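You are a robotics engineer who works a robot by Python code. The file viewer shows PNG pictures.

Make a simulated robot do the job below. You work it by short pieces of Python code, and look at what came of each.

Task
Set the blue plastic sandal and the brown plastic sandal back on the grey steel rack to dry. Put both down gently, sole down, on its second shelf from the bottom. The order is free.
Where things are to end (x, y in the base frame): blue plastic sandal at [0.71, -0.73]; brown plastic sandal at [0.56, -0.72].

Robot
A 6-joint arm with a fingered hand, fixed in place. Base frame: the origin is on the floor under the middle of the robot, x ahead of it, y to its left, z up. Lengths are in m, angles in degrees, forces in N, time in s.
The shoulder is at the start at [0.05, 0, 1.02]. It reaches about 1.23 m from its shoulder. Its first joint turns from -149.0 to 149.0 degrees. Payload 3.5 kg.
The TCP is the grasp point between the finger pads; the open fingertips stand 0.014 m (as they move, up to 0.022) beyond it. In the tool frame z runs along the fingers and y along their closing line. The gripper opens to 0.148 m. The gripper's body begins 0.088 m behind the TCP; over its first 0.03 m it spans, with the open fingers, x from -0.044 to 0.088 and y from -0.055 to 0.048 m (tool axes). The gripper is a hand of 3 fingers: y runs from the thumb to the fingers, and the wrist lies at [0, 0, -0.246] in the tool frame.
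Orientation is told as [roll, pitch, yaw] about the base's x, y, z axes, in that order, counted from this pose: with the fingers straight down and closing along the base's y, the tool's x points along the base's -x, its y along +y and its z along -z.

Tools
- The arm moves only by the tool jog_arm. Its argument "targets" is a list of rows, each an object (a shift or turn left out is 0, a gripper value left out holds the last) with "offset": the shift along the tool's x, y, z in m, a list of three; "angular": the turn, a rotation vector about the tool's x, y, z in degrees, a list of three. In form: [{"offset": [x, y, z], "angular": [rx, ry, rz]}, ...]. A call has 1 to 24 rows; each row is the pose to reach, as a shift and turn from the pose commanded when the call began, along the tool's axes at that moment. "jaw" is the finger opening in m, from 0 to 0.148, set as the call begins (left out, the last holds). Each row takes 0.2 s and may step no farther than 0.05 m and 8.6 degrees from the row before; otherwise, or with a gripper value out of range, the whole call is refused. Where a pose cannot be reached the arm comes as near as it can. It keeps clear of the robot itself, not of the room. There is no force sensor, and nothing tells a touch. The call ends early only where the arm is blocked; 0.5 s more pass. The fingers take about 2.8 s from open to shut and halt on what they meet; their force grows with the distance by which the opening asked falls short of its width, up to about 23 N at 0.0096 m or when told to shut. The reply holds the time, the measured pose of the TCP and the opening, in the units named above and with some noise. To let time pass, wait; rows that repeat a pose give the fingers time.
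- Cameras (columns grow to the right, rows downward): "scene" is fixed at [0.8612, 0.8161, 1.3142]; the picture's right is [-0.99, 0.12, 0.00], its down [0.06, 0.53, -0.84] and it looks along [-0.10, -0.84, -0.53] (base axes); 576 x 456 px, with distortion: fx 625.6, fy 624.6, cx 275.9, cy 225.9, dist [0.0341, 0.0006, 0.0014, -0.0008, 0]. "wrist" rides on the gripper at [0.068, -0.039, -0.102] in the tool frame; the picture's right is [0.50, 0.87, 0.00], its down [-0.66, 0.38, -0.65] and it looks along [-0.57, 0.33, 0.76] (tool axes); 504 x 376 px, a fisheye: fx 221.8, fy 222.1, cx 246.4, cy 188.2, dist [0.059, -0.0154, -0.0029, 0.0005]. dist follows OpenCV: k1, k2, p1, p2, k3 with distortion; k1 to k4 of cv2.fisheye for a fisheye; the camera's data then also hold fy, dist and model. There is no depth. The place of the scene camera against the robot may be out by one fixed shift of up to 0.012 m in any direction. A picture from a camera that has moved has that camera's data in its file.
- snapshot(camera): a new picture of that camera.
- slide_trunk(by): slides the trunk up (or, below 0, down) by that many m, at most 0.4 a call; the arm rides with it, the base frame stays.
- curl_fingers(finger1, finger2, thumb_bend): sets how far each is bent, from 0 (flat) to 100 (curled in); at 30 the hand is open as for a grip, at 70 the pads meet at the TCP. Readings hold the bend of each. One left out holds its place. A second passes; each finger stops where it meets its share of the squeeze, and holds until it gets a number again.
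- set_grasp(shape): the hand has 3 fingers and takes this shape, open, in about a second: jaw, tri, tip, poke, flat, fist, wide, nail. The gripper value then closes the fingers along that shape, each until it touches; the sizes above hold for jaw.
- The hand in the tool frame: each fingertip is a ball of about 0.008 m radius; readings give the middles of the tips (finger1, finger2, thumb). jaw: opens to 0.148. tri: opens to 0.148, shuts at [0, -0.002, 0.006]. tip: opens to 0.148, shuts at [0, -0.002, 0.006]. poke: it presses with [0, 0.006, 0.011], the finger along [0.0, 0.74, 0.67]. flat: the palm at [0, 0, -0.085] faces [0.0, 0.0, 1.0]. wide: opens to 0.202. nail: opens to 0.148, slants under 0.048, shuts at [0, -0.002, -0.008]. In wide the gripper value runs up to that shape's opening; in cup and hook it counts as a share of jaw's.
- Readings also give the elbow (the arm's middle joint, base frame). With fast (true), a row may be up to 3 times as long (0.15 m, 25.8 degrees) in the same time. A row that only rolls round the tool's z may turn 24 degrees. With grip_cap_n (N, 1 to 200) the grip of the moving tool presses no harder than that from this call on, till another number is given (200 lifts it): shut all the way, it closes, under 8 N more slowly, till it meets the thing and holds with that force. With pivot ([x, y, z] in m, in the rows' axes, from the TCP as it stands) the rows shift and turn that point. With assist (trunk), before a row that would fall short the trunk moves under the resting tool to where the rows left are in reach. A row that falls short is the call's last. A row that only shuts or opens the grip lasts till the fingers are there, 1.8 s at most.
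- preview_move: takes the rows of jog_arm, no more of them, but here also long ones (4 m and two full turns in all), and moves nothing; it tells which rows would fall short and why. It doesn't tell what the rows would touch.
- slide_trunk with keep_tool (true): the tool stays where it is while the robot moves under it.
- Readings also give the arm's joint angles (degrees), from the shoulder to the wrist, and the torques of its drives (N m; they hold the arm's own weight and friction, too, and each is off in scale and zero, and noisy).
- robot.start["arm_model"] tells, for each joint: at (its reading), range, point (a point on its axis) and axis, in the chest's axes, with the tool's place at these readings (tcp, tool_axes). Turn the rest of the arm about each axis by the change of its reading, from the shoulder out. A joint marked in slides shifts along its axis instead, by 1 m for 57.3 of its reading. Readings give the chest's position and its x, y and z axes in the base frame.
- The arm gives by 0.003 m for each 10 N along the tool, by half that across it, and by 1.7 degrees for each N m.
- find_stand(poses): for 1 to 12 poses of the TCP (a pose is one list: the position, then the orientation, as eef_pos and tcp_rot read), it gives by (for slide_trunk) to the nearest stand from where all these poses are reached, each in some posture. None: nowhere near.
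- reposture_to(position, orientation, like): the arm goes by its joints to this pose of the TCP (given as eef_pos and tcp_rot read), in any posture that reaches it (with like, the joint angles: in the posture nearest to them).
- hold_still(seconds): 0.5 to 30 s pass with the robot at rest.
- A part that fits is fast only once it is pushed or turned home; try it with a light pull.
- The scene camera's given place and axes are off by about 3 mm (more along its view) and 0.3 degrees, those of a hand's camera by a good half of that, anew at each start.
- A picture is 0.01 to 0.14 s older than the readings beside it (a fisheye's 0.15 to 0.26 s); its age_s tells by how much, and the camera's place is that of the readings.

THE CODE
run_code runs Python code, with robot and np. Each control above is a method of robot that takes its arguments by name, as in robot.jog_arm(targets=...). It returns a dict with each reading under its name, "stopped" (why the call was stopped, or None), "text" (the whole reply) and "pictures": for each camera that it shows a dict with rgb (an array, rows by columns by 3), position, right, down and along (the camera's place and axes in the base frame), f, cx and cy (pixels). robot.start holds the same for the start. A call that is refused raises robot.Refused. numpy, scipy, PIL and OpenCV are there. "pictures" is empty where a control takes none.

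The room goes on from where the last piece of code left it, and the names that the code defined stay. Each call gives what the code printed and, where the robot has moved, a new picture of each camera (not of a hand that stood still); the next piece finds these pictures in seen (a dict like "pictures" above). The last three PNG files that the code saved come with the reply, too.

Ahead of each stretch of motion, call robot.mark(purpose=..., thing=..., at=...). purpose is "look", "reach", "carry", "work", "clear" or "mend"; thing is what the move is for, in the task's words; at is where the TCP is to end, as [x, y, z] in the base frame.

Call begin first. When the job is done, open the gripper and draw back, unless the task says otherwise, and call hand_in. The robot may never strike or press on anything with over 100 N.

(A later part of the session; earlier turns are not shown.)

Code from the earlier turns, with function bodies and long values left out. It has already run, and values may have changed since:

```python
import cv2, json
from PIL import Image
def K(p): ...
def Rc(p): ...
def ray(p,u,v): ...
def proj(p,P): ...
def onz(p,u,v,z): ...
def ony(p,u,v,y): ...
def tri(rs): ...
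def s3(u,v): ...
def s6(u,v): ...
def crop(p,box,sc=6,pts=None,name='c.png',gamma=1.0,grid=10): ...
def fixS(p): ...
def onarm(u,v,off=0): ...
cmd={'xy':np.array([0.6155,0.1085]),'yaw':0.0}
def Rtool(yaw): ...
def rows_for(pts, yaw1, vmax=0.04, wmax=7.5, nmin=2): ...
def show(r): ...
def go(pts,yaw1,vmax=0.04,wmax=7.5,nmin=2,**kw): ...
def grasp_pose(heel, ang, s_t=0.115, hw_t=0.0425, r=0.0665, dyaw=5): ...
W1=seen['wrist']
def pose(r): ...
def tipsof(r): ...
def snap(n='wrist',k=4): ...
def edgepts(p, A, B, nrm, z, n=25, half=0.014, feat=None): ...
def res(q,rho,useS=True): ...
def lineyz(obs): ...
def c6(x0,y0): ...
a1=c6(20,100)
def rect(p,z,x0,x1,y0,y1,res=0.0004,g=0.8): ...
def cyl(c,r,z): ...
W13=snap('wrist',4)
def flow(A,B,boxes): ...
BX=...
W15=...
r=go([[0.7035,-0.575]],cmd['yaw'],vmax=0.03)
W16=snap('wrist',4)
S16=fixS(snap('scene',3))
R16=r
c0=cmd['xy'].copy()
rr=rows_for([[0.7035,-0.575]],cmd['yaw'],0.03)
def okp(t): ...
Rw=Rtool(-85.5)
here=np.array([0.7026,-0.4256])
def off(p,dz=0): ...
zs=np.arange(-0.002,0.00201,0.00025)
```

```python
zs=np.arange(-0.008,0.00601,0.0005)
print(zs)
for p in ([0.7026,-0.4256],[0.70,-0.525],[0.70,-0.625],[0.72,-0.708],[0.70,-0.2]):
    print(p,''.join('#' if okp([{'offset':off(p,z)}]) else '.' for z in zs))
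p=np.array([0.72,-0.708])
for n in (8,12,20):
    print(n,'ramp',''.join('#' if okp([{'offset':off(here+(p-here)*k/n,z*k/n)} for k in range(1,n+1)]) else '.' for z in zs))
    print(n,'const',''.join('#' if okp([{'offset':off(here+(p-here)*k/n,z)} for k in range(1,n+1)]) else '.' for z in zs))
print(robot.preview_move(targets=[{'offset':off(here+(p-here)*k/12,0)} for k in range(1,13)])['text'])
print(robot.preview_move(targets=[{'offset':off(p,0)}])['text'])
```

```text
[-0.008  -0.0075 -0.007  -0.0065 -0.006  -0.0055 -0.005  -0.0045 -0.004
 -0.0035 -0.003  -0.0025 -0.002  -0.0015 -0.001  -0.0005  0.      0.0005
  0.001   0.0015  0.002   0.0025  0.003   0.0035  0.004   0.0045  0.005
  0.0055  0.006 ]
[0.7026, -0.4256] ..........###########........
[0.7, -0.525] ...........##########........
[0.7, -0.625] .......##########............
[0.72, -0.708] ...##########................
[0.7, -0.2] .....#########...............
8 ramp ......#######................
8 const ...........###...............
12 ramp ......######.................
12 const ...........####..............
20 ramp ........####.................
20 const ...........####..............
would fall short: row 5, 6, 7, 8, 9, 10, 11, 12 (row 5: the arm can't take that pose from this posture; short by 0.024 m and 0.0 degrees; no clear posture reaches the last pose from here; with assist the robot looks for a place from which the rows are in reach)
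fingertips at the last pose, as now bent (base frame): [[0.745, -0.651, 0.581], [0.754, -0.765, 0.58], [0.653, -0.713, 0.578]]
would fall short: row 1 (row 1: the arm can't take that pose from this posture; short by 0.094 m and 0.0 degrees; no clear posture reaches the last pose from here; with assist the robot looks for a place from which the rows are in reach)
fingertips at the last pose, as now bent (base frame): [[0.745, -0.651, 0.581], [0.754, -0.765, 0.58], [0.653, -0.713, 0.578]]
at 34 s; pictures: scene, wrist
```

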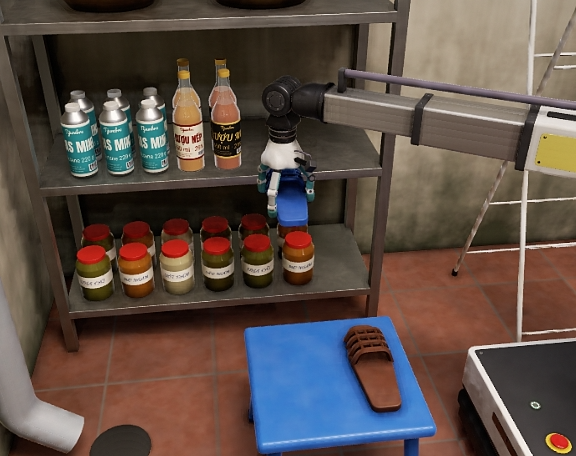

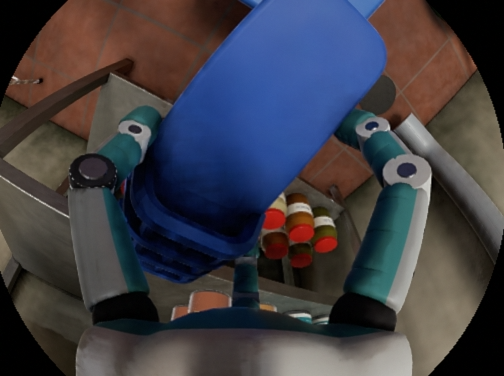

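```python
zs=np.arange(-0.006,0.00401,0.0005)
def band(f):
    o=[z for z in zs if okp(f(z))]; return (round(min(o),4),round(max(o),4),len(o)) if o else None
print('repeat6',band(lambda z:[{'offset':[0,0,float(z)]}]*6))
for fr in (0.1,0.2,0.3,0.4,0.5,0.6,0.7,0.8,0.9,1.0):
    q=here+(p-here)*fr; n=int(round(fr*10))
    print(fr,'single',band(lambda z:[{'offset':off(q,z)}]),'multi',band(lambda z:[{'offset':off(here+(p-here)*k/10,-0.0032*k/10)} for k in range(1,n)]+[{'offset':off(q,z)}]))
```

```text
repeat6 (np.float64(-0.003), np.float64(0.0015), 10)
0.1 single (np.float64(-0.0025), np.float64(0.002), 10) multi (np.float64(-0.0025), np.float64(0.002), 10)
0.2 single (np.float64(-0.003), np.float64(0.0015), 10) multi (np.float64(-0.003), np.float64(0.0015), 10)
0.3 single (np.float64(-0.0025), np.float64(0.002), 10) multi (np.float64(-0.004), np.float64(0.0005), 10)
0.4 single (np.float64(-0.004), np.float64(0.0005), 10) multi (np.float64(-0.0045), np.float64(0.0), 10)
0.5 single (np.float64(-0.004), np.float64(0.0005), 10) multi (np.float64(-0.0055), np.float64(-0.001), 10)
0.6 single (np.float64(-0.0045), np.float64(0.0), 10) multi (np.float64(-0.006), np.float64(-0.0015), 10)
0.7 single (np.float64(-0.0045), np.float64(0.0), 10) multi (np.float64(-0.0055), np.float64(-0.001), 10)
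0.8 single (np.float64(-0.0055), np.float64(-0.0015), 9) multi (np.float64(-0.005), np.float64(-0.0005), 10)
0.9 single (np.float64(-0.006), np.float64(-0.002), 9) multi (np.float64(-0.006), np.float64(-0.0015), 10)
1.0 single (np.float64(-0.006), np.float64(-0.002), 9) multi (np.float64(-0.0055), np.float64(-0.001), 10)
at 34 s; pictures: scene, wrist
```

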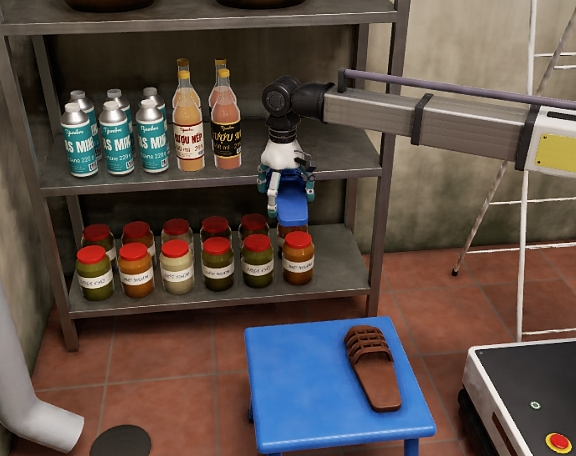

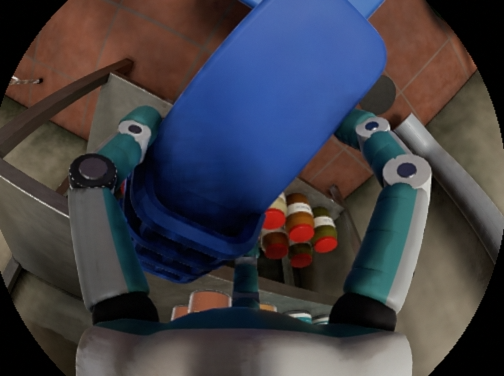

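```python
import re
print(W16['position'], 'f2 outer',ony(S16,257,180,-0.481),'body',ony(S16,260.5,160,-0.44),'thumb outer',ony(S16,314.5,194,-0.431))
last=R16
def cmd_from_preview(r):
    t=robot.preview_move(targets=[{'offset':[0,0,0]}])['text']
    T=np.array(json.loads(re.search(r'\(base frame\): (\[\[.*\]\])',t).group(1))); F=np.array(r['fingertips'])
    return (T-F@Rtool(cmd['yaw']).T).mean(0)
def centre_rows(rows):
    z=0.0; out=[]
    for row in rows:
        def ok(zz): return okp(out+[{'offset':row['offset'][:2]+[float(zz)],'angular':row['angular']}])
        c=next((z+d for d in (0,-.002,.002,-.004,.004,-.006,.006) if ok(z+d)),None)
        if c is None: print('no band at row',len(out)+1); return None
        lo,hi=c,c+0.0055
        for i in range(4):
            m=(lo+hi)/2
            if ok(m): lo=m
            else: hi=m
        z=(lo+hi)/2-0.0024
        if not ok(z): z=c
        out.append({'offset':row['offset'][:2]+[float(z)],'angular':row['angular']})
    return out
def go(pts,yaw1,vmax=0.04,wmax=7.5,nmin=2,dry=False,**kw):
    rows=centre_rows(rows_for(pts,yaw1,vmax,wmax,nmin))
    if rows is None: return None
    print('z offs',[round(x['offset'][2]*1000,1) for x in rows])
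    if dry: print(robot.preview_move(targets=rows)['text']); return rows
    r=robot.jog_arm(targets=rows,**kw)
    short=[k for k in r if k.startswith('out of reach')]
    if short or r['stopped']:
        print('SHORT',r['text']); cmd['yaw']=r['tcp_rot'][2]-0.1; cmd['xy']=cmd_from_preview(r)[:2]
    else: cmd['xy']=np.array(pts[-1],float); cmd['yaw']=yaw1
    return r
c=cmd_from_preview(R16); print(c); cmd['xy']=c[:2]
rows=go([[0.700,-0.66],[0.717,-0.709]],-89,vmax=0.028,dry=True)
```

```text
[ 0.6589 -0.3603  0.6911] f2 outer [ 0.7564 -0.481   0.6074] body [ 0.7512 -0.44    0.6796] thumb outer [ 0.6269 -0.431   0.5887]
[ 0.6988 -0.4263  0.5857]
z offs [-0.5, -1.0, -2.2, -2.0, -3.6, -3.4, -3.2, -2.7, -3.6, -3.0, -3.2, -2.7, -2.5]
every row is in reach
fingertips at the last pose, as now bent (base frame): [[0.749, -0.653, 0.583], [0.752, -0.767, 0.582], [0.654, -0.71, 0.58]]
at 34 s; pictures: scene, wrist
```

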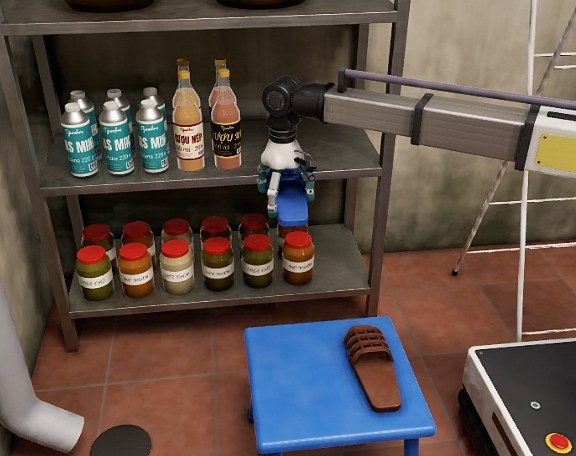

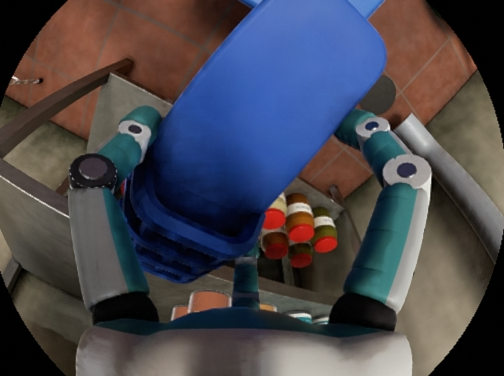

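```python
r=go([[0.697,-0.66],[0.715,-0.709]],-89,vmax=0.028); show(r); print(tipsof(r))
W17=snap('wrist',4); S17=fixS(snap('scene',4)); flow(W13,W17,BX); R17=r; print(W17['position'])
crop(W17,(0,0,504,376),3,np.vstack([cyl((0.815,-0.70),0.036,0.549),cyl((0.817,-0.79),0.036,0.549)]),'a.png',gamma=0.5,grid=20)
crop(S17,(190,0,400,200),6,tipsof(r),'c.png',gamma=0.6)
```

```text
z offs [-0.5, -1.0, -2.2, -2.0, -3.6, -3.4, -3.2, -2.7, -3.6, -3.0, -3.2, -2.7, -2.5]
t 37.2
stopped None
eef_pos [0.7147, -0.7105, 0.5877]
tcp_rot [0.2, -0.3, -89.0]
gripper_width 0.095
bend [40.0, 38.0, 38.0]
fingertips [[0.0545, 0.0331, 0.0039], [-0.0584, 0.0338, 0.0064], [0.0004, -0.0635, 0.0077]]
joint angles [46.8, 0.0, 15.3, 15.1, -0.1, -89.7, -47.9]
joint torques [-0.07, -0.05, -0.05, 0.22, -0.08, 0.08, -0.01]
chest position [-0.0002, -0.0001, 0.835]
[[ 0.7469 -0.6555  0.5836]
 [ 0.7495 -0.7683  0.5817]
 [ 0.6512 -0.7112  0.5798]]
strap 0.499 [-1.21 -1.24]
strapR 0.893 [-0.9   0.17]
thumb 0.913 [0.22 0.43]
f1 0.98 [ 0.23 -0.15]
f2 0.579 [-1.67  0.75]
knT 0.767 [0.6  0.03]
[ 0.674  -0.6424  0.6903]
at 37 s; pictures: scene, wrist, a.png, c.png
```

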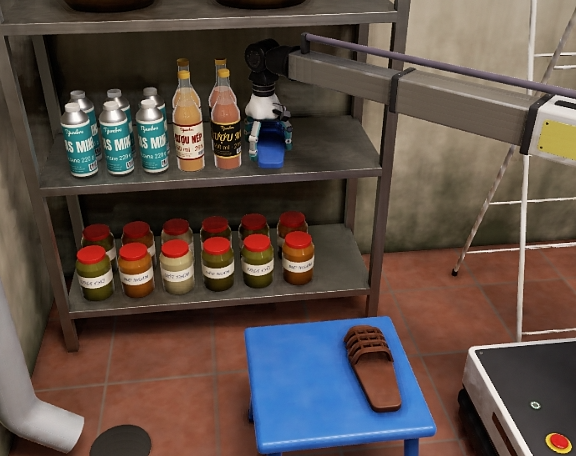

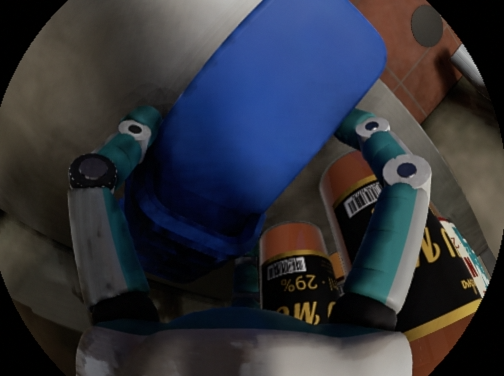

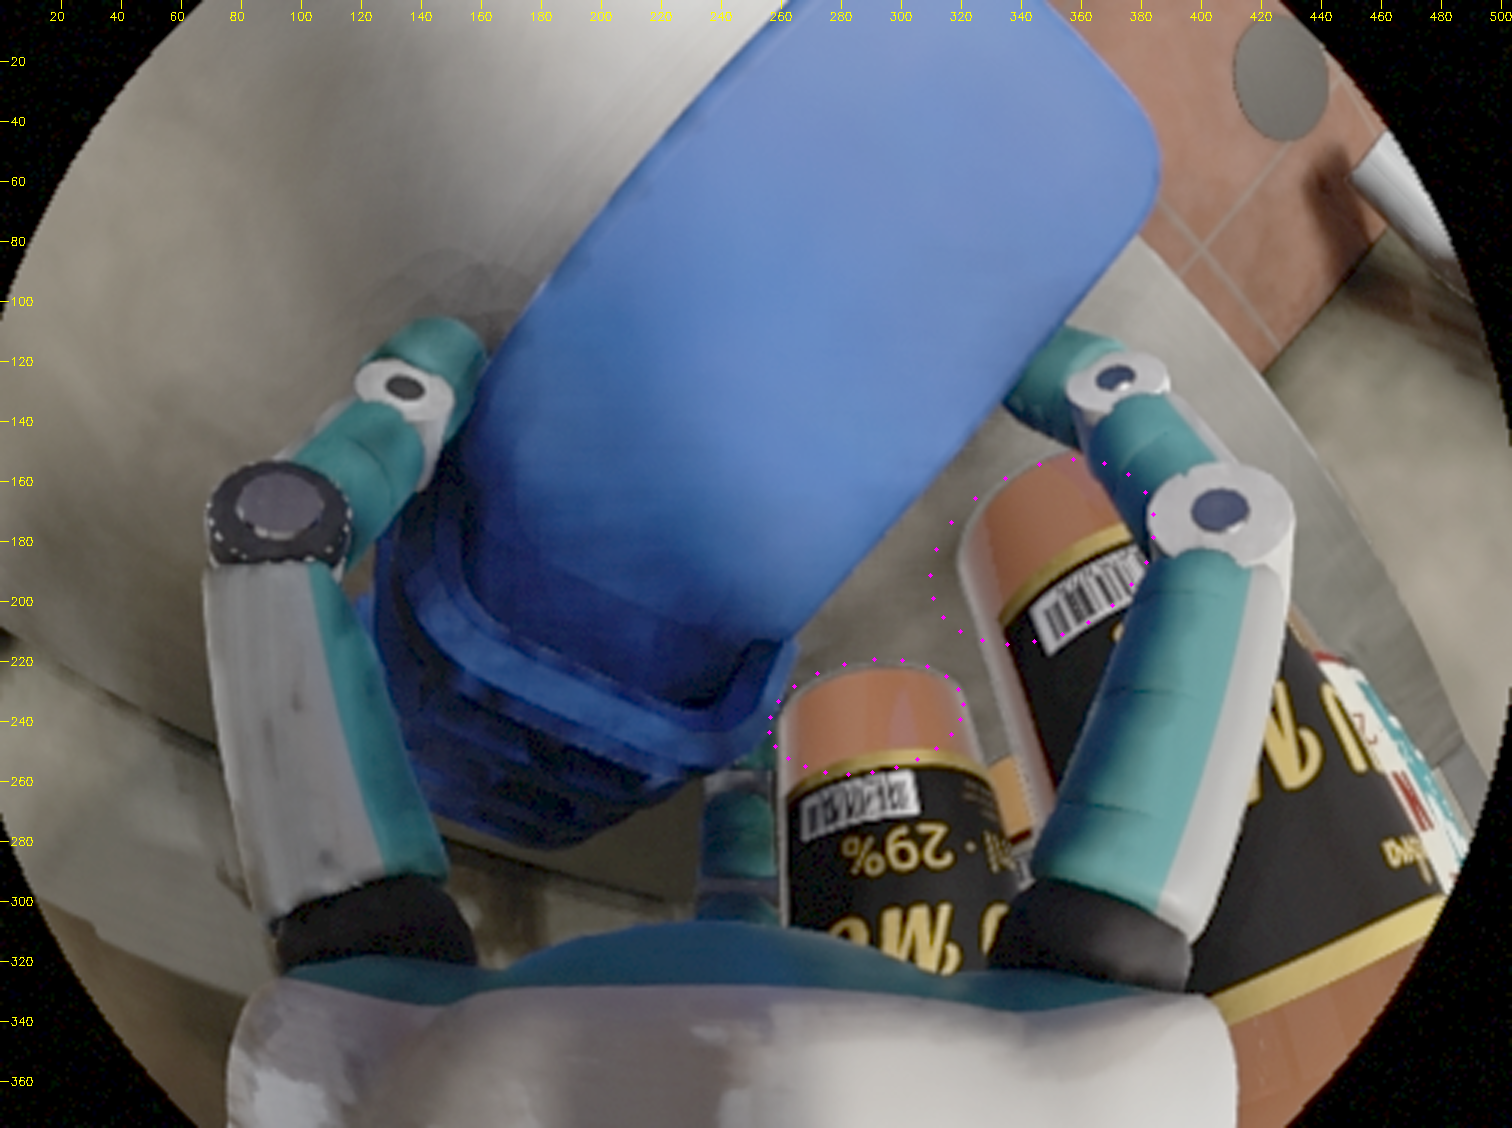

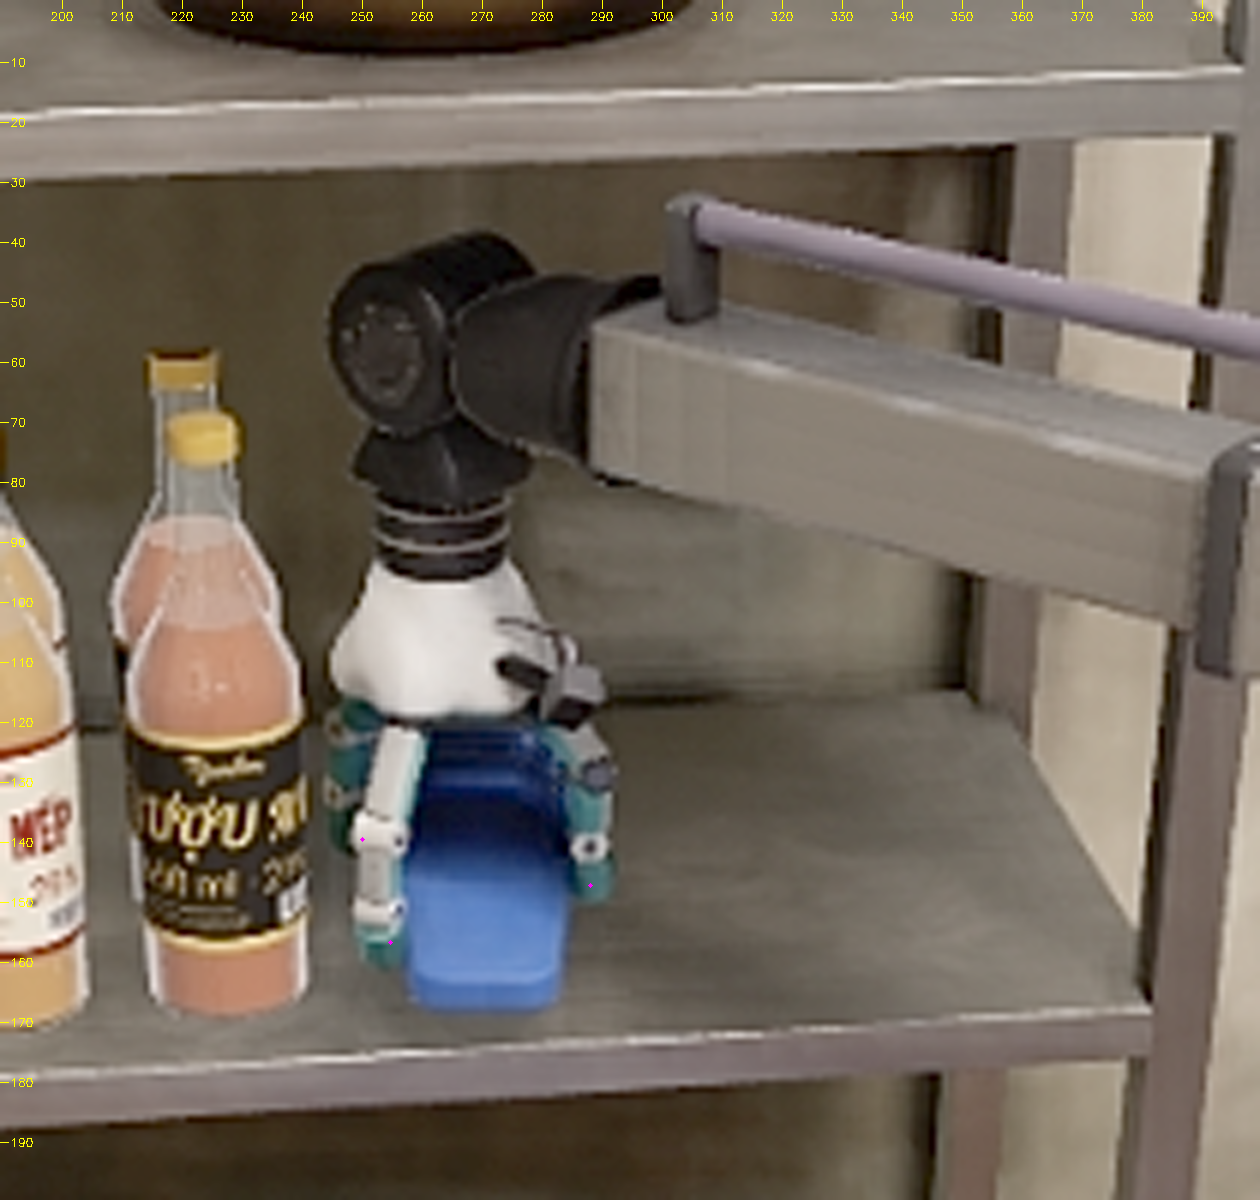

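```python
print(lineyz([(W1,a1(103,460)),(W1,a1(270,574)),(W1,a1(670,803)),(W1,a1(880,908)),(W15,s3(57,760)),(W15,s3(230,853)),(W16,s3(10,528)),(W16,s3(195,648)),(W16,s3(640,829)),(W17,s3(1160,258)),(W17,s3(1320,445))]))
r=robot.slide_trunk(by=-0.0222); show(r); print(tipsof(r))
W18=snap('wrist',4); S18=fixS(snap('scene',4)); R18=r; print(W18['position'])
crop(W18,(0,0,504,376),3,None,'a.png',gamma=0.5,grid=20)
crop(S18,(220,90,330,200),10,tipsof(r),'c.png',gamma=0.6)
```

```text
(array([-0.6166,  0.5492]), array([-0.0011, -0.0006, -0.0016, -0.0013, -0.001 , -0.0002,  0.0002,
        0.0034,  0.0022,  0.0014, -0.0015]))
t 37.9
stopped None
eef_pos [0.7146, -0.7102, 0.567]
tcp_rot [0.0, -0.4, -88.9]
gripper_width 0.095
bend [40.0, 37.0, 38.0]
fingertips [[0.0545, 0.0331, 0.0039], [-0.0584, 0.0342, 0.005], [0.0004, -0.0635, 0.0077]]
joint angles [46.8, 0.0, 15.3, 15.1, -0.3, -89.7, -47.9]
joint torques [0.46, -0.03, -0.56, -0.67, 0.09, -0.17, 0.07]
chest position [0.0001, 0.0005, 0.8123]
[[ 0.7466 -0.6551  0.5627]
 [ 0.7499 -0.768   0.5624]
 [ 0.6511 -0.7111  0.5593]]
[ 0.6759 -0.6407  0.6687]
at 38 s; pictures: scene, wrist, a.png, c.png
```

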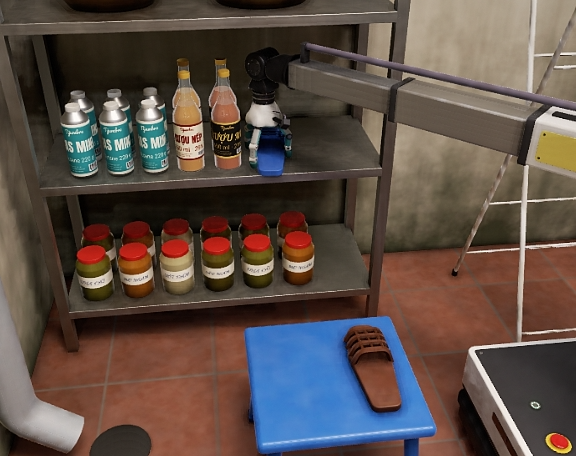

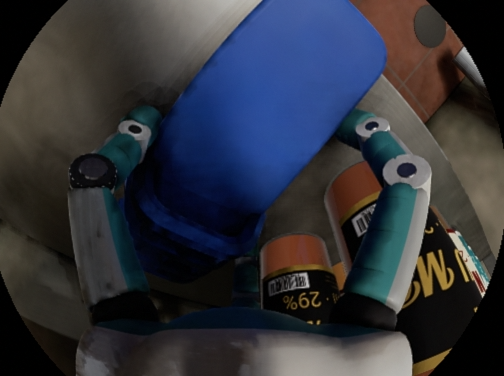

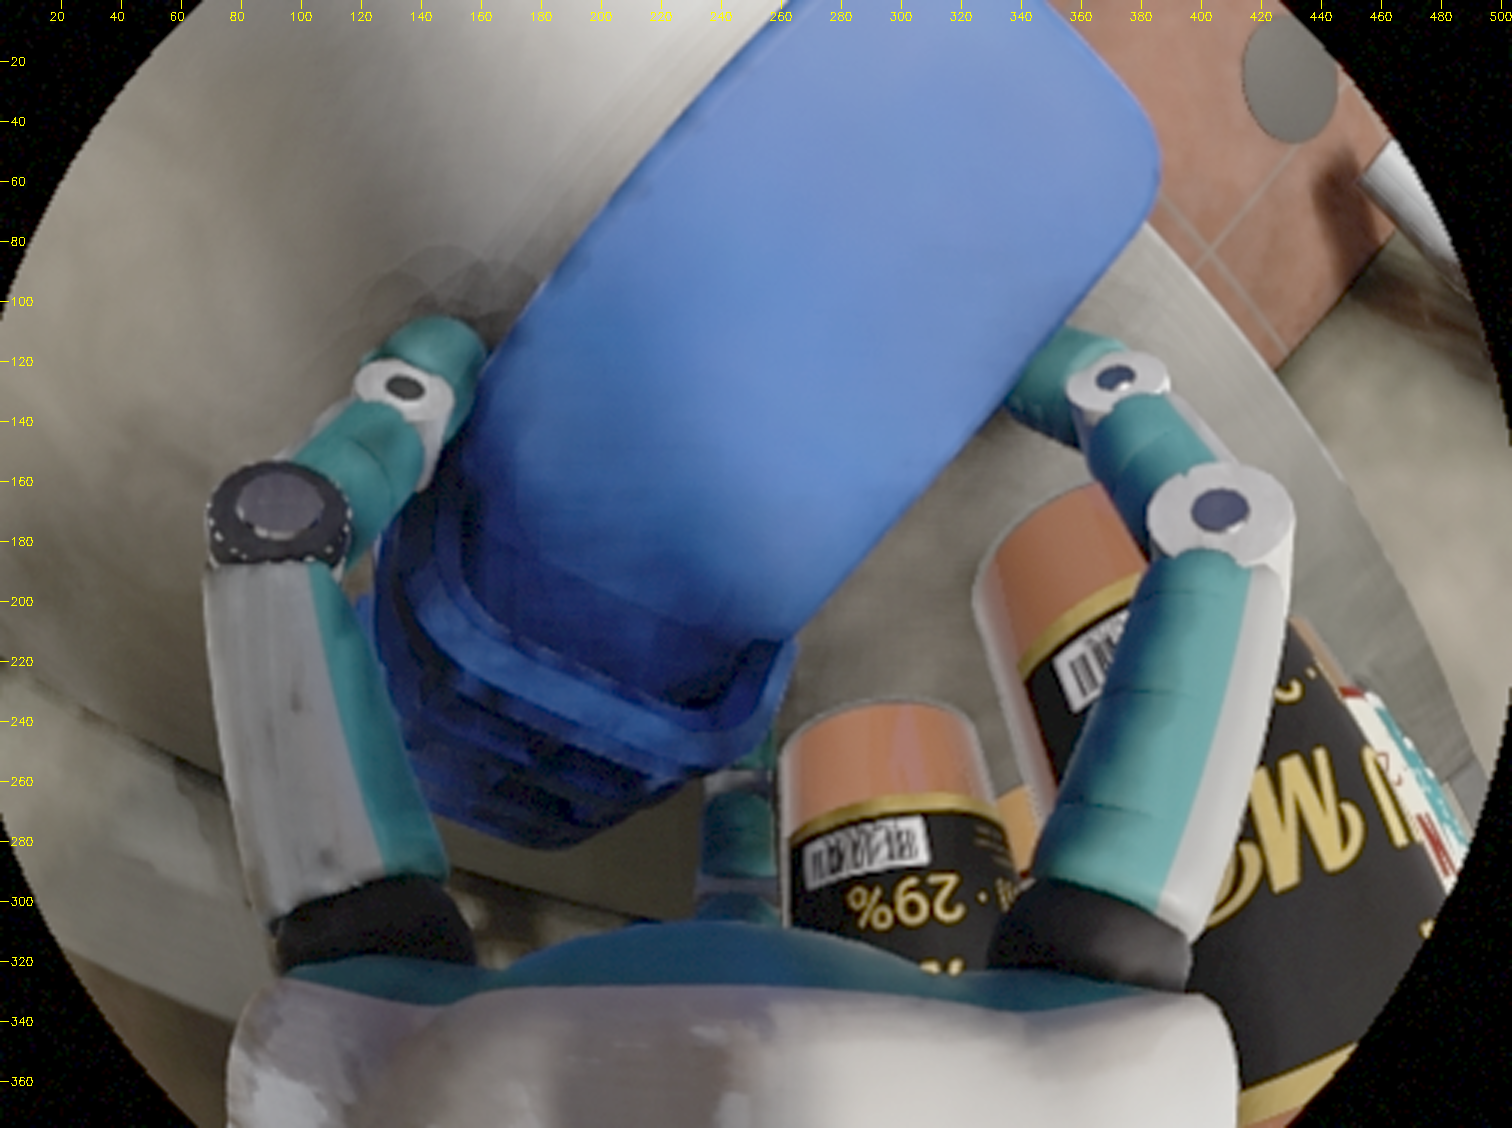

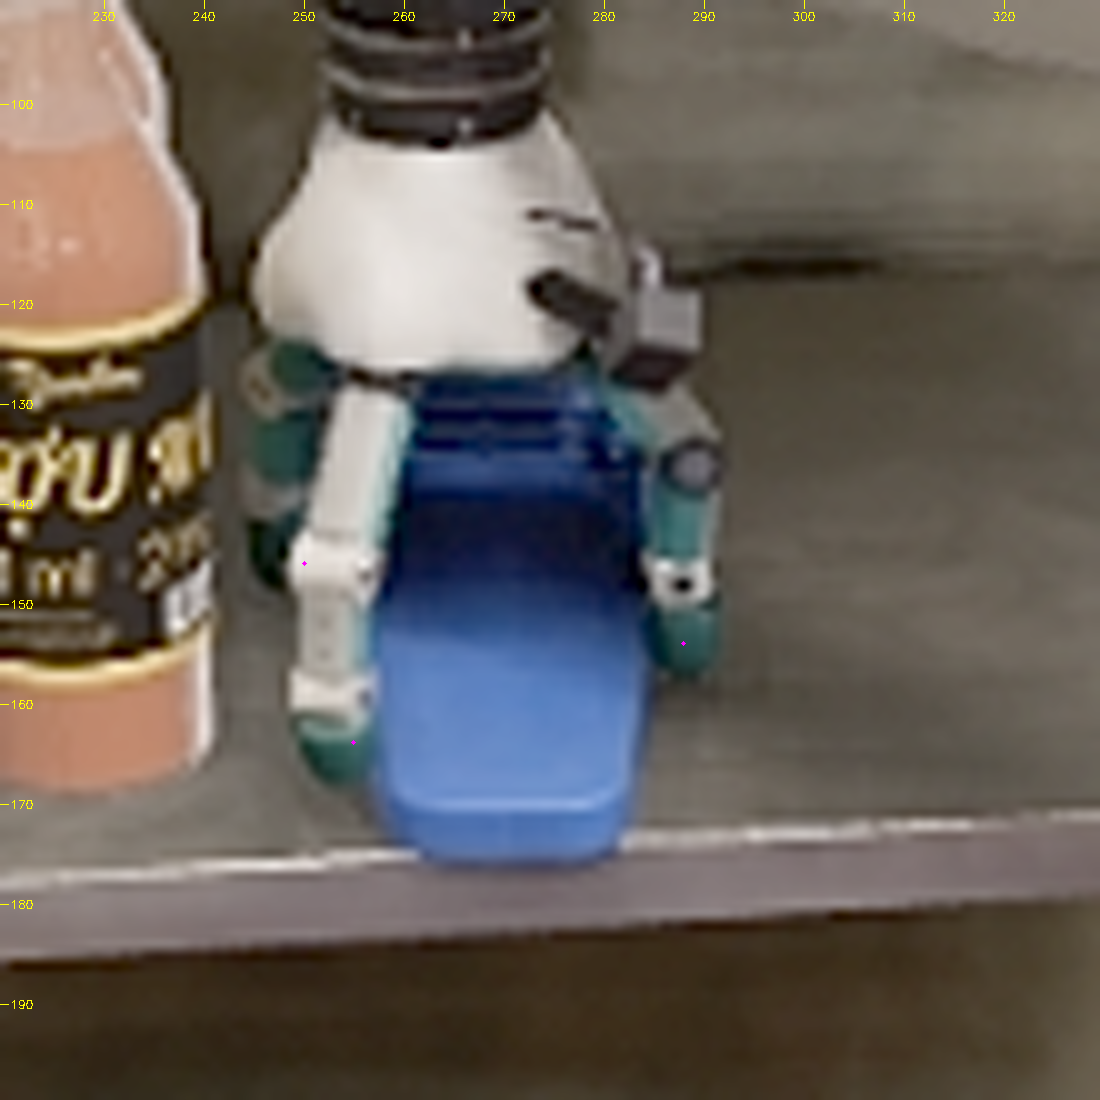

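```python
robot.mark(purpose='clear',thing='blue plastic sandal',at=[0.712,-0.53,0.587])
r=robot.curl_fingers(finger1=32,finger2=33,thumb_bend=30); show(r); print(tipsof(r))
if r['bend'][2]<33 and r['bend'][1]<35.5:
    r=robot.slide_trunk(by=0.021); show(r); print(tipsof(r))
W19=snap('wrist',4); S19=fixS(snap('scene',4)); R19=r; print(W19['position'])
crop(W19,(0,0,504,376),3,None,'a.png',gamma=0.5,grid=20)
crop(S19,(220,90,330,200),10,tipsof(r),'c.png',gamma=0.6)
Image.fromarray(np.hstack([rect(W15,0.316,0.47,0.62,-0.30,0.0,0.0003,0.7),rect(W1,0.316,0.47,0.62,-0.30,0.0,0.0003,0.7),rect(S19,0.316,0.47,0.62,-0.30,0.0,0.0003,0.7)])).save('b.png')
```

```text
t 39.2
stopped None
eef_pos [0.7142, -0.7097, 0.5659]
tcp_rot [-0.2, 0.2, -88.9]
gripper_width 0.1228
bend [32.0, 33.0, 31.0]
fingertips [[0.0666, 0.0414, 0.0046], [-0.0655, 0.0376, 0.0065], [-0.0009, -0.0794, 0.0072]]
joint angles [46.8, 0.0, 15.4, 15.2, -0.2, -90.3, -47.9]
joint torques [0.32, -0.04, 0.13, 0.11, 0.07, 0.04, -0.05]
chest position [0.0003, 0.0002, 0.8119]
[[ 0.7543 -0.6423  0.5614]
 [ 0.753  -0.7744  0.559 ]
 [ 0.6348 -0.7121  0.559 ]]
t 40.0
stopped None
eef_pos [0.7148, -0.7088, 0.5887]
tcp_rot [0.0, 0.0, -88.9]
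gripper_width 0.1239
bend [32.0, 33.0, 30.0]
fingertips [[0.0682, 0.0391, 0.0054], [-0.0658, 0.0388, 0.0061], [0.0001, -0.0824, 0.0057]]
joint angles [46.9, 0.0, 15.4, 15.1, 0.0, -90.0, -48.0]
joint torques [0.52, -0.04, 0.37, 0.06, 0.06, -0.02, -0.02]
chest position [-0.0006, 0.0003, 0.834]
[[ 0.7526 -0.6399  0.5833]
 [ 0.7549 -0.7738  0.5826]
 [ 0.6324 -0.7103  0.583 ]]
[ 0.6743 -0.6402  0.6904]
at 40 s; pictures: scene, wrist, a.png, c.png, b.png
```

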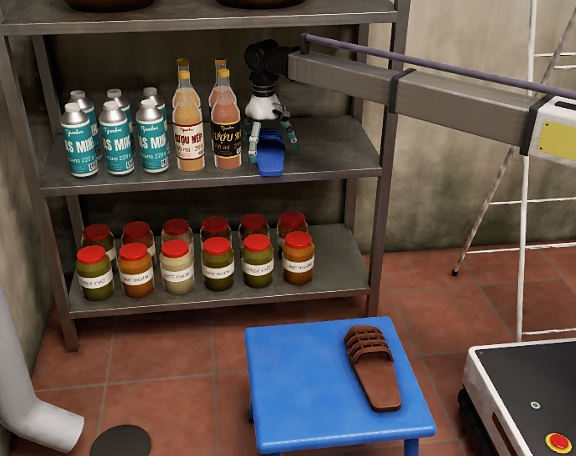

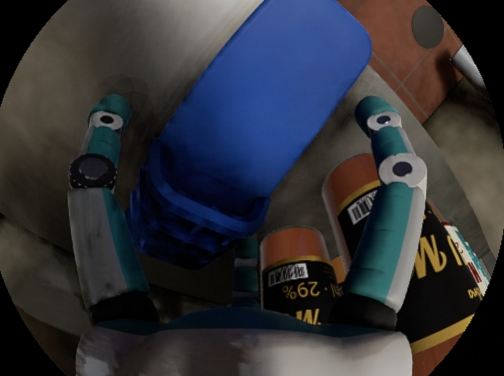

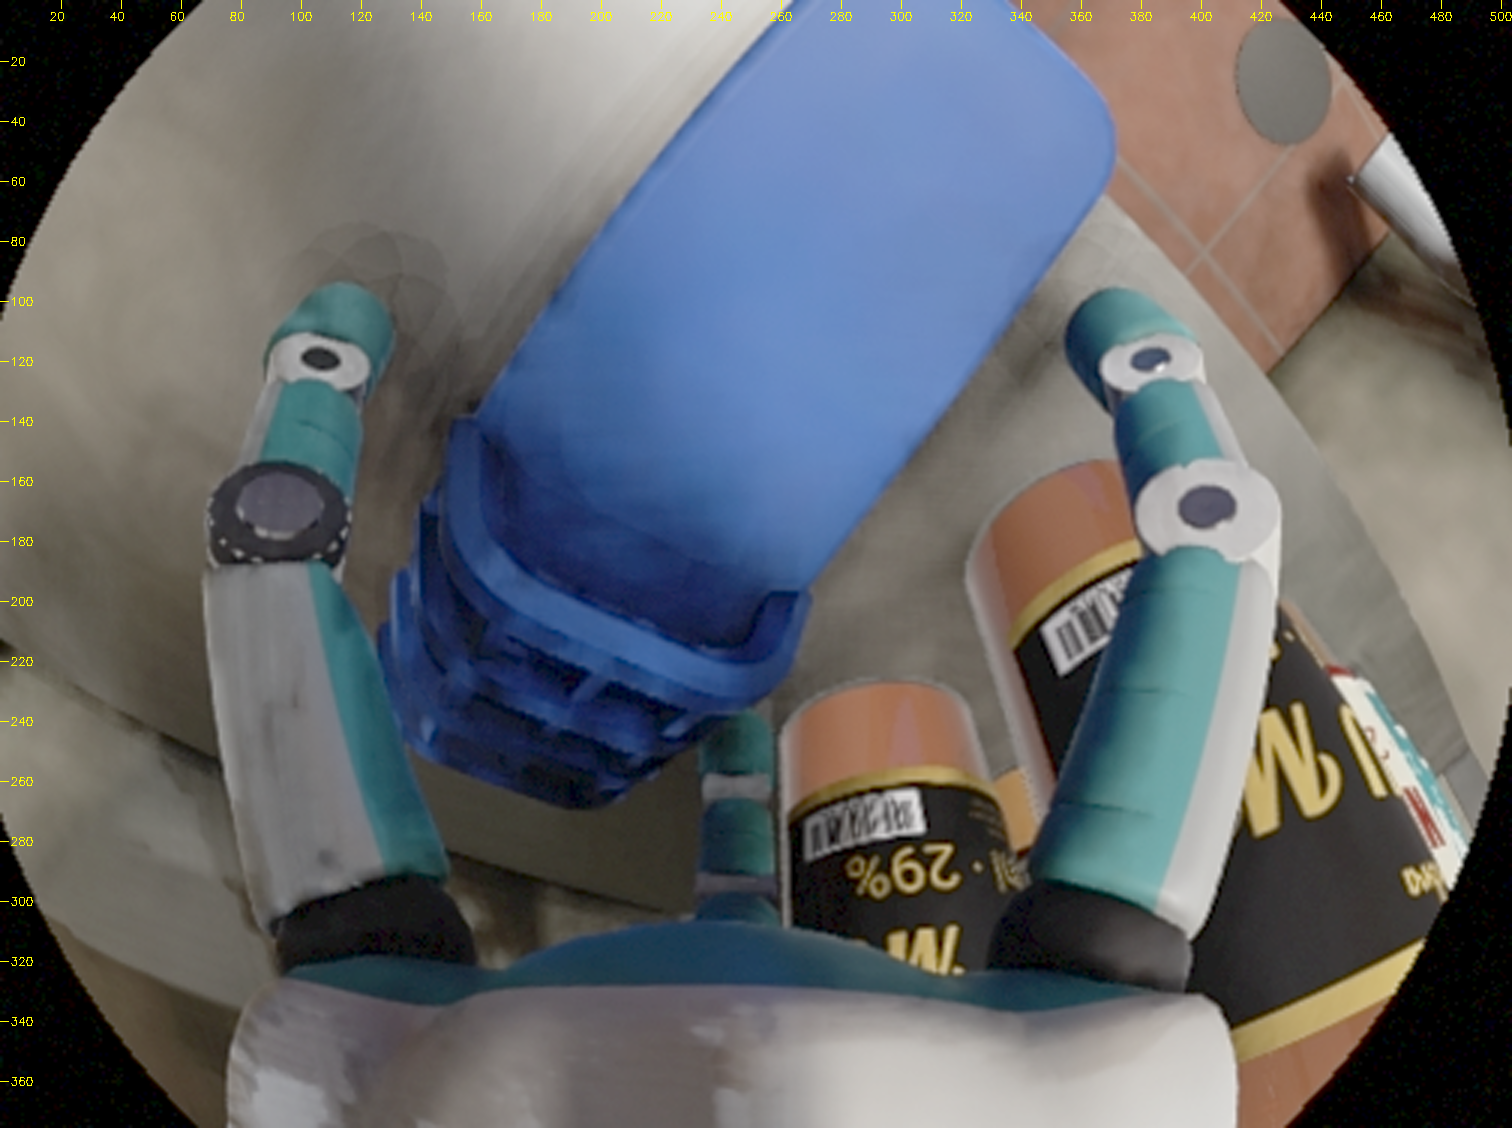

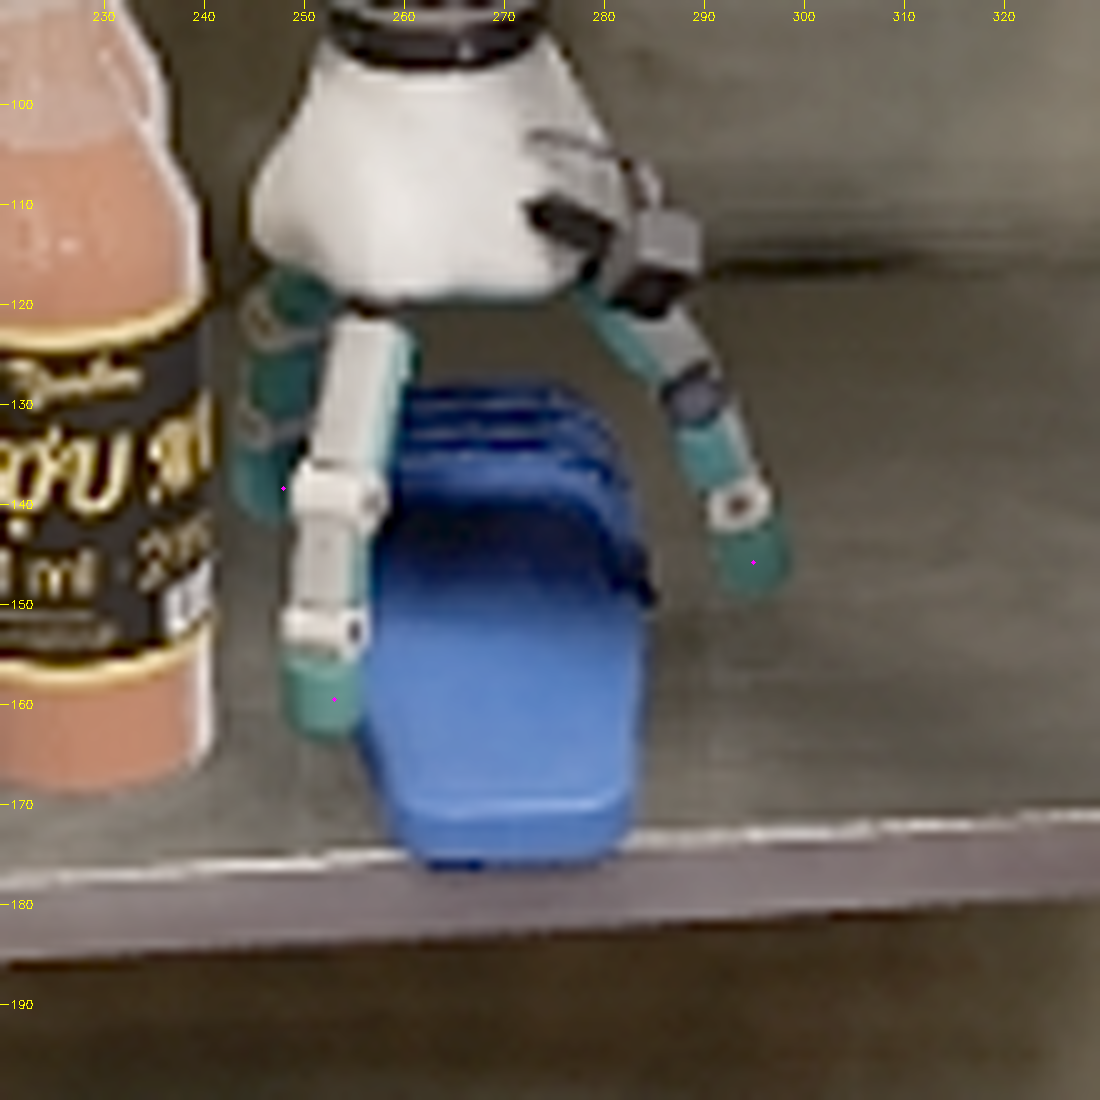

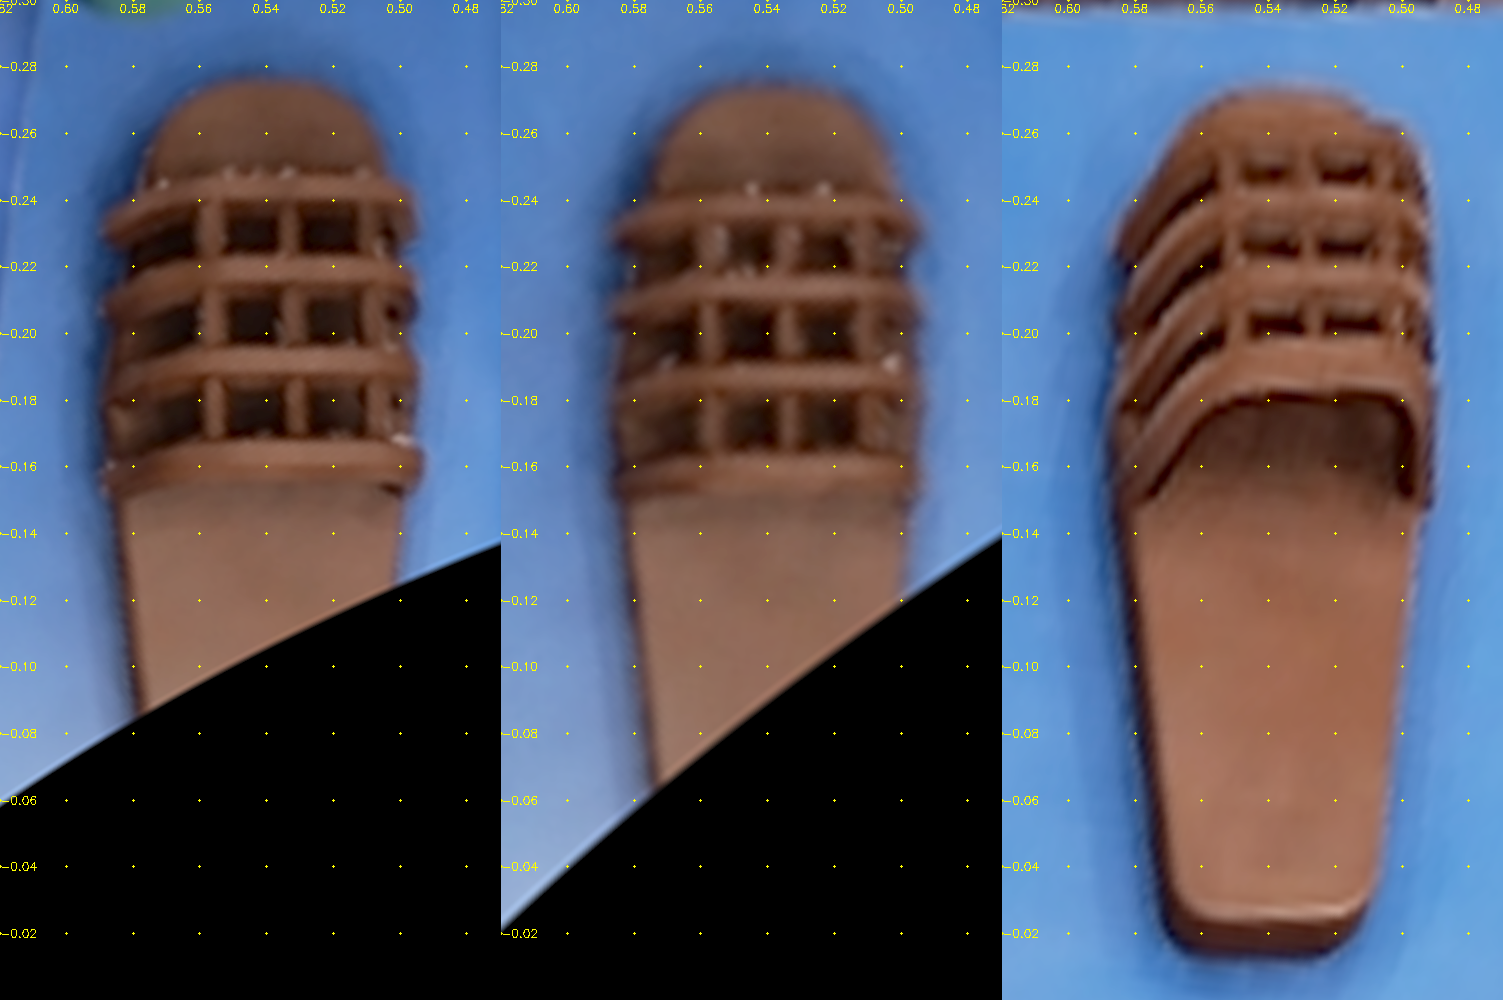

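```python
c=cmd_from_preview(R19); print(c,cmd); cmd['xy']=c[:2]
gR=np.array([0.558,-0.127])
robot.mark(purpose='reach',thing='brown plastic sandal',at=[0.558,-0.127,0.317])
r=go([[c[0],-0.50],[c[0]-0.02,-0.40],gR],-85,vmax=0.036,jaw=0.148); show(r); print(tipsof(r)); R20=r
W20=snap('wrist',4); S20=fixS(snap('scene',4)); print(W20['position'])
Image.fromarray(np.hstack([rect(W20,0.316,0.45,0.65,-0.30,0.0,0.0003,0.7),rect(S20,0.566,0.58,0.78,-0.88,-0.58,0.0003,0.6)])).save('b.png')
crop(S20,(160,40,400,200),6,None,'c.png',gamma=0.6)
```

```text
[ 0.7148 -0.7098  0.5867] {'xy': array([ 0.715, -0.709]), 'yaw': -89}
z offs [0.2, 0.7, -0.5, -0.3, -1.5, -1.3, -1.2, -0.3, -0.8, -0.3, -0.4, 0.1, 0.9, 2.5, 2.0, 3.5, 2.7, 2.9, 2.4, 1.5]
SHORT t: 41.8
eef_pos: [0.704, -0.5221, 0.5883]
tcp_rot: [0.1, -0.2, -87.9]
gripper_width: 0.1477
shape: jaw
bend: [30.0, 30.0, 30.0]
fingertips: [[0.071, 0.0411, 0.0057], [-0.071, 0.0408, 0.0067], [0.0001, -0.0824, 0.0057]]
joint angles: [38.5, 0.0, 11.4, 11.2, -0.1, -89.8, -40.5]
joint torques: [-0.19, -0.03, 0.31, 0.23, 0.1, -0.1, 0.0]
elbow: [0.6258, -0.4602, 0.8341]
out of reach, approached as far as the arm can: row 7 (row 7: the arm can't take that pose from this posture; short by 0.012 m and 0.0 degrees)
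joints allow a turn about the tool's z of: [210.0, -130.0]
trunk travel left (down, up): [-0.348, 0.622]
chest position: [0.0008, -0.0001, 0.8334]
chest axes: [[1.0, 0.0, 0.0], [0.0, 1.0, 0.0], [0.0, 0.0, 1.0]]
t 41.8
stopped None
eef_pos [0.704, -0.5221, 0.5883]
tcp_rot [0.1, -0.2, -87.9]
gripper_width 0.1477
bend [30.0, 30.0, 30.0]
fingertips [[0.071, 0.0411, 0.0057], [-0.071, 0.0408, 0.0067], [0.0001, -0.0824, 0.0057]]
joint angles [38.5, 0.0, 11.4, 11.2, -0.1, -89.8, -40.5]
joint torques [-0.19, -0.03, 0.31, 0.23, 0.1, -0.1, 0.0]
chest position [0.0008, -0.0001, 0.8334]
[[ 0.7425 -0.4497  0.5824]
 [ 0.7474 -0.5916  0.5819]
 [ 0.6217 -0.525   0.5825]]
[ 0.6622 -0.4531  0.6887]
Traceback (most recent call last):
  File "code35", line 7, in <module>
    Image.fromarray(np.hstack([rect(W20,0.316,0.45,0.65,-0.30,0.0,0.0003,0.7),rect(S20,0.566,0.58,0.78,-0.88,-0.58,0.0003,0.6)])).save('b.png')
                    ~~~~~~~~~^^^^^^^^^^^^^^^^^^^^^^^^^^^^^^^^^^^^^^^^^^^^^^^^^^^^^^^^^^^^^^^^^^^^^^^^^^^^^^^^^^^^^^^^^^^^^^^^^^^
ValueError: all the input array dimensions except for the concatenation axis must match exactly, but along dimension 0, the array at index 0 has size 1000 and the array at index 1 has size 1001
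at 42 s; pictures: scene, wrist
```

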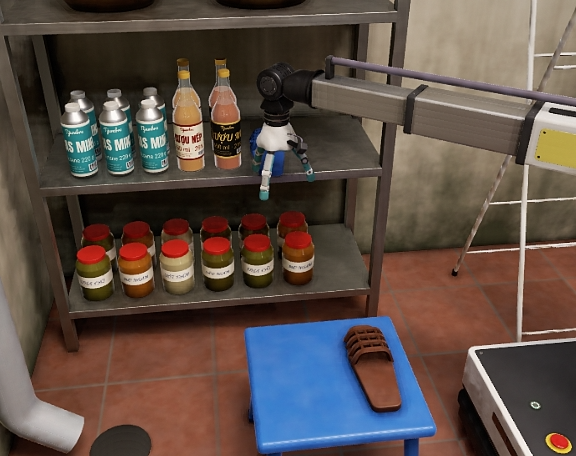

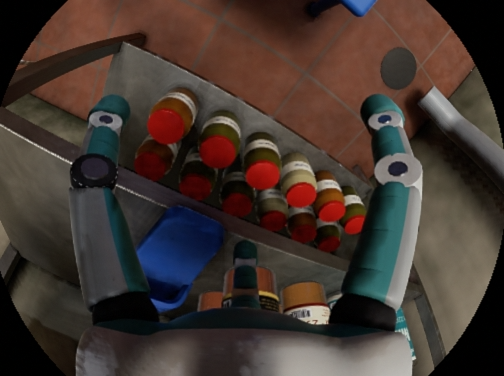

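```python
print(cmd, cmd_from_preview(R20))
zs=np.arange(-0.007,0.00701,0.0005)
print('here',band(lambda z:[{'offset':[0,0,float(z)]}]))
rr=rows_for([[0.69,-0.40],gR],-85,0.036); 
for k in range(2):
    x=centre_rows(rr); print([round(q['offset'][2]*1000,1) for q in x])
rr=rows_for([[0.69,-0.40],gR],-85,0.022); x=centre_rows(rr); print([round(q['offset'][2]*1000,1) for q in x])
def cmdz(rows):
    t=robot.preview_move(targets=rows)['text']; T=np.array(json.loads(re.search(r'\(base frame\): (\[\[.*\]\])',t).group(1))); return T
for o in ([0,0,0],[1,0,0],[-1,0,0],[0,1,0],[0,-1,0]): print(o,cmdz([{'offset':o}]).tolist())
```

```text
{'xy': array([ 0.7042, -0.5197]), 'yaw': -88.0} [ 0.7042 -0.5197  0.585 ]
here (np.float64(-0.003), np.float64(0.0025), 12)
[-0.2, -0.3, -1.5, -1.7, -2.9, -3.1, -2.9, -2.4, -2.9, -2.3, -2.5, -2.0, -1.1, -0.3, -0.8]
[-0.2, -0.3, -1.5, -1.7, -2.9, -3.1, -2.9, -2.4, -2.9, -2.3, -2.5, -2.0, -1.1, -0.3, -0.8]
[-0.2, -0.7, -1.5, -1.7, -2.9, -2.7, -2.5, -2.0, -2.5, -2.3, -2.5, -2.0, -1.5, -0.3, -0.8, 0.4, -0.1, 0.1, -0.4, -1.2, -0.4, -0.9]
[0, 0, 0] [[0.742, -0.447, 0.579], [0.748, -0.589, 0.579], [0.622, -0.523, 0.579]]
[1, 0, 0] [[0.704, 0.552, 0.579], [0.709, 0.41, 0.579], [0.584, 0.476, 0.579]]
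[-1, 0, 0] [[0.781, -1.447, 0.579], [0.787, -1.588, 0.579], [0.661, -1.522, 0.579]]
[0, 1, 0] [[1.742, -0.409, 0.579], [1.747, -0.55, 0.579], [1.622, -0.484, 0.579]]
[0, -1, 0] [[-0.257, -0.486, 0.579], [-0.251, -0.628, 0.579], [-0.377, -0.562, 0.579]]
at 42 s; pictures: scene, wrist
```

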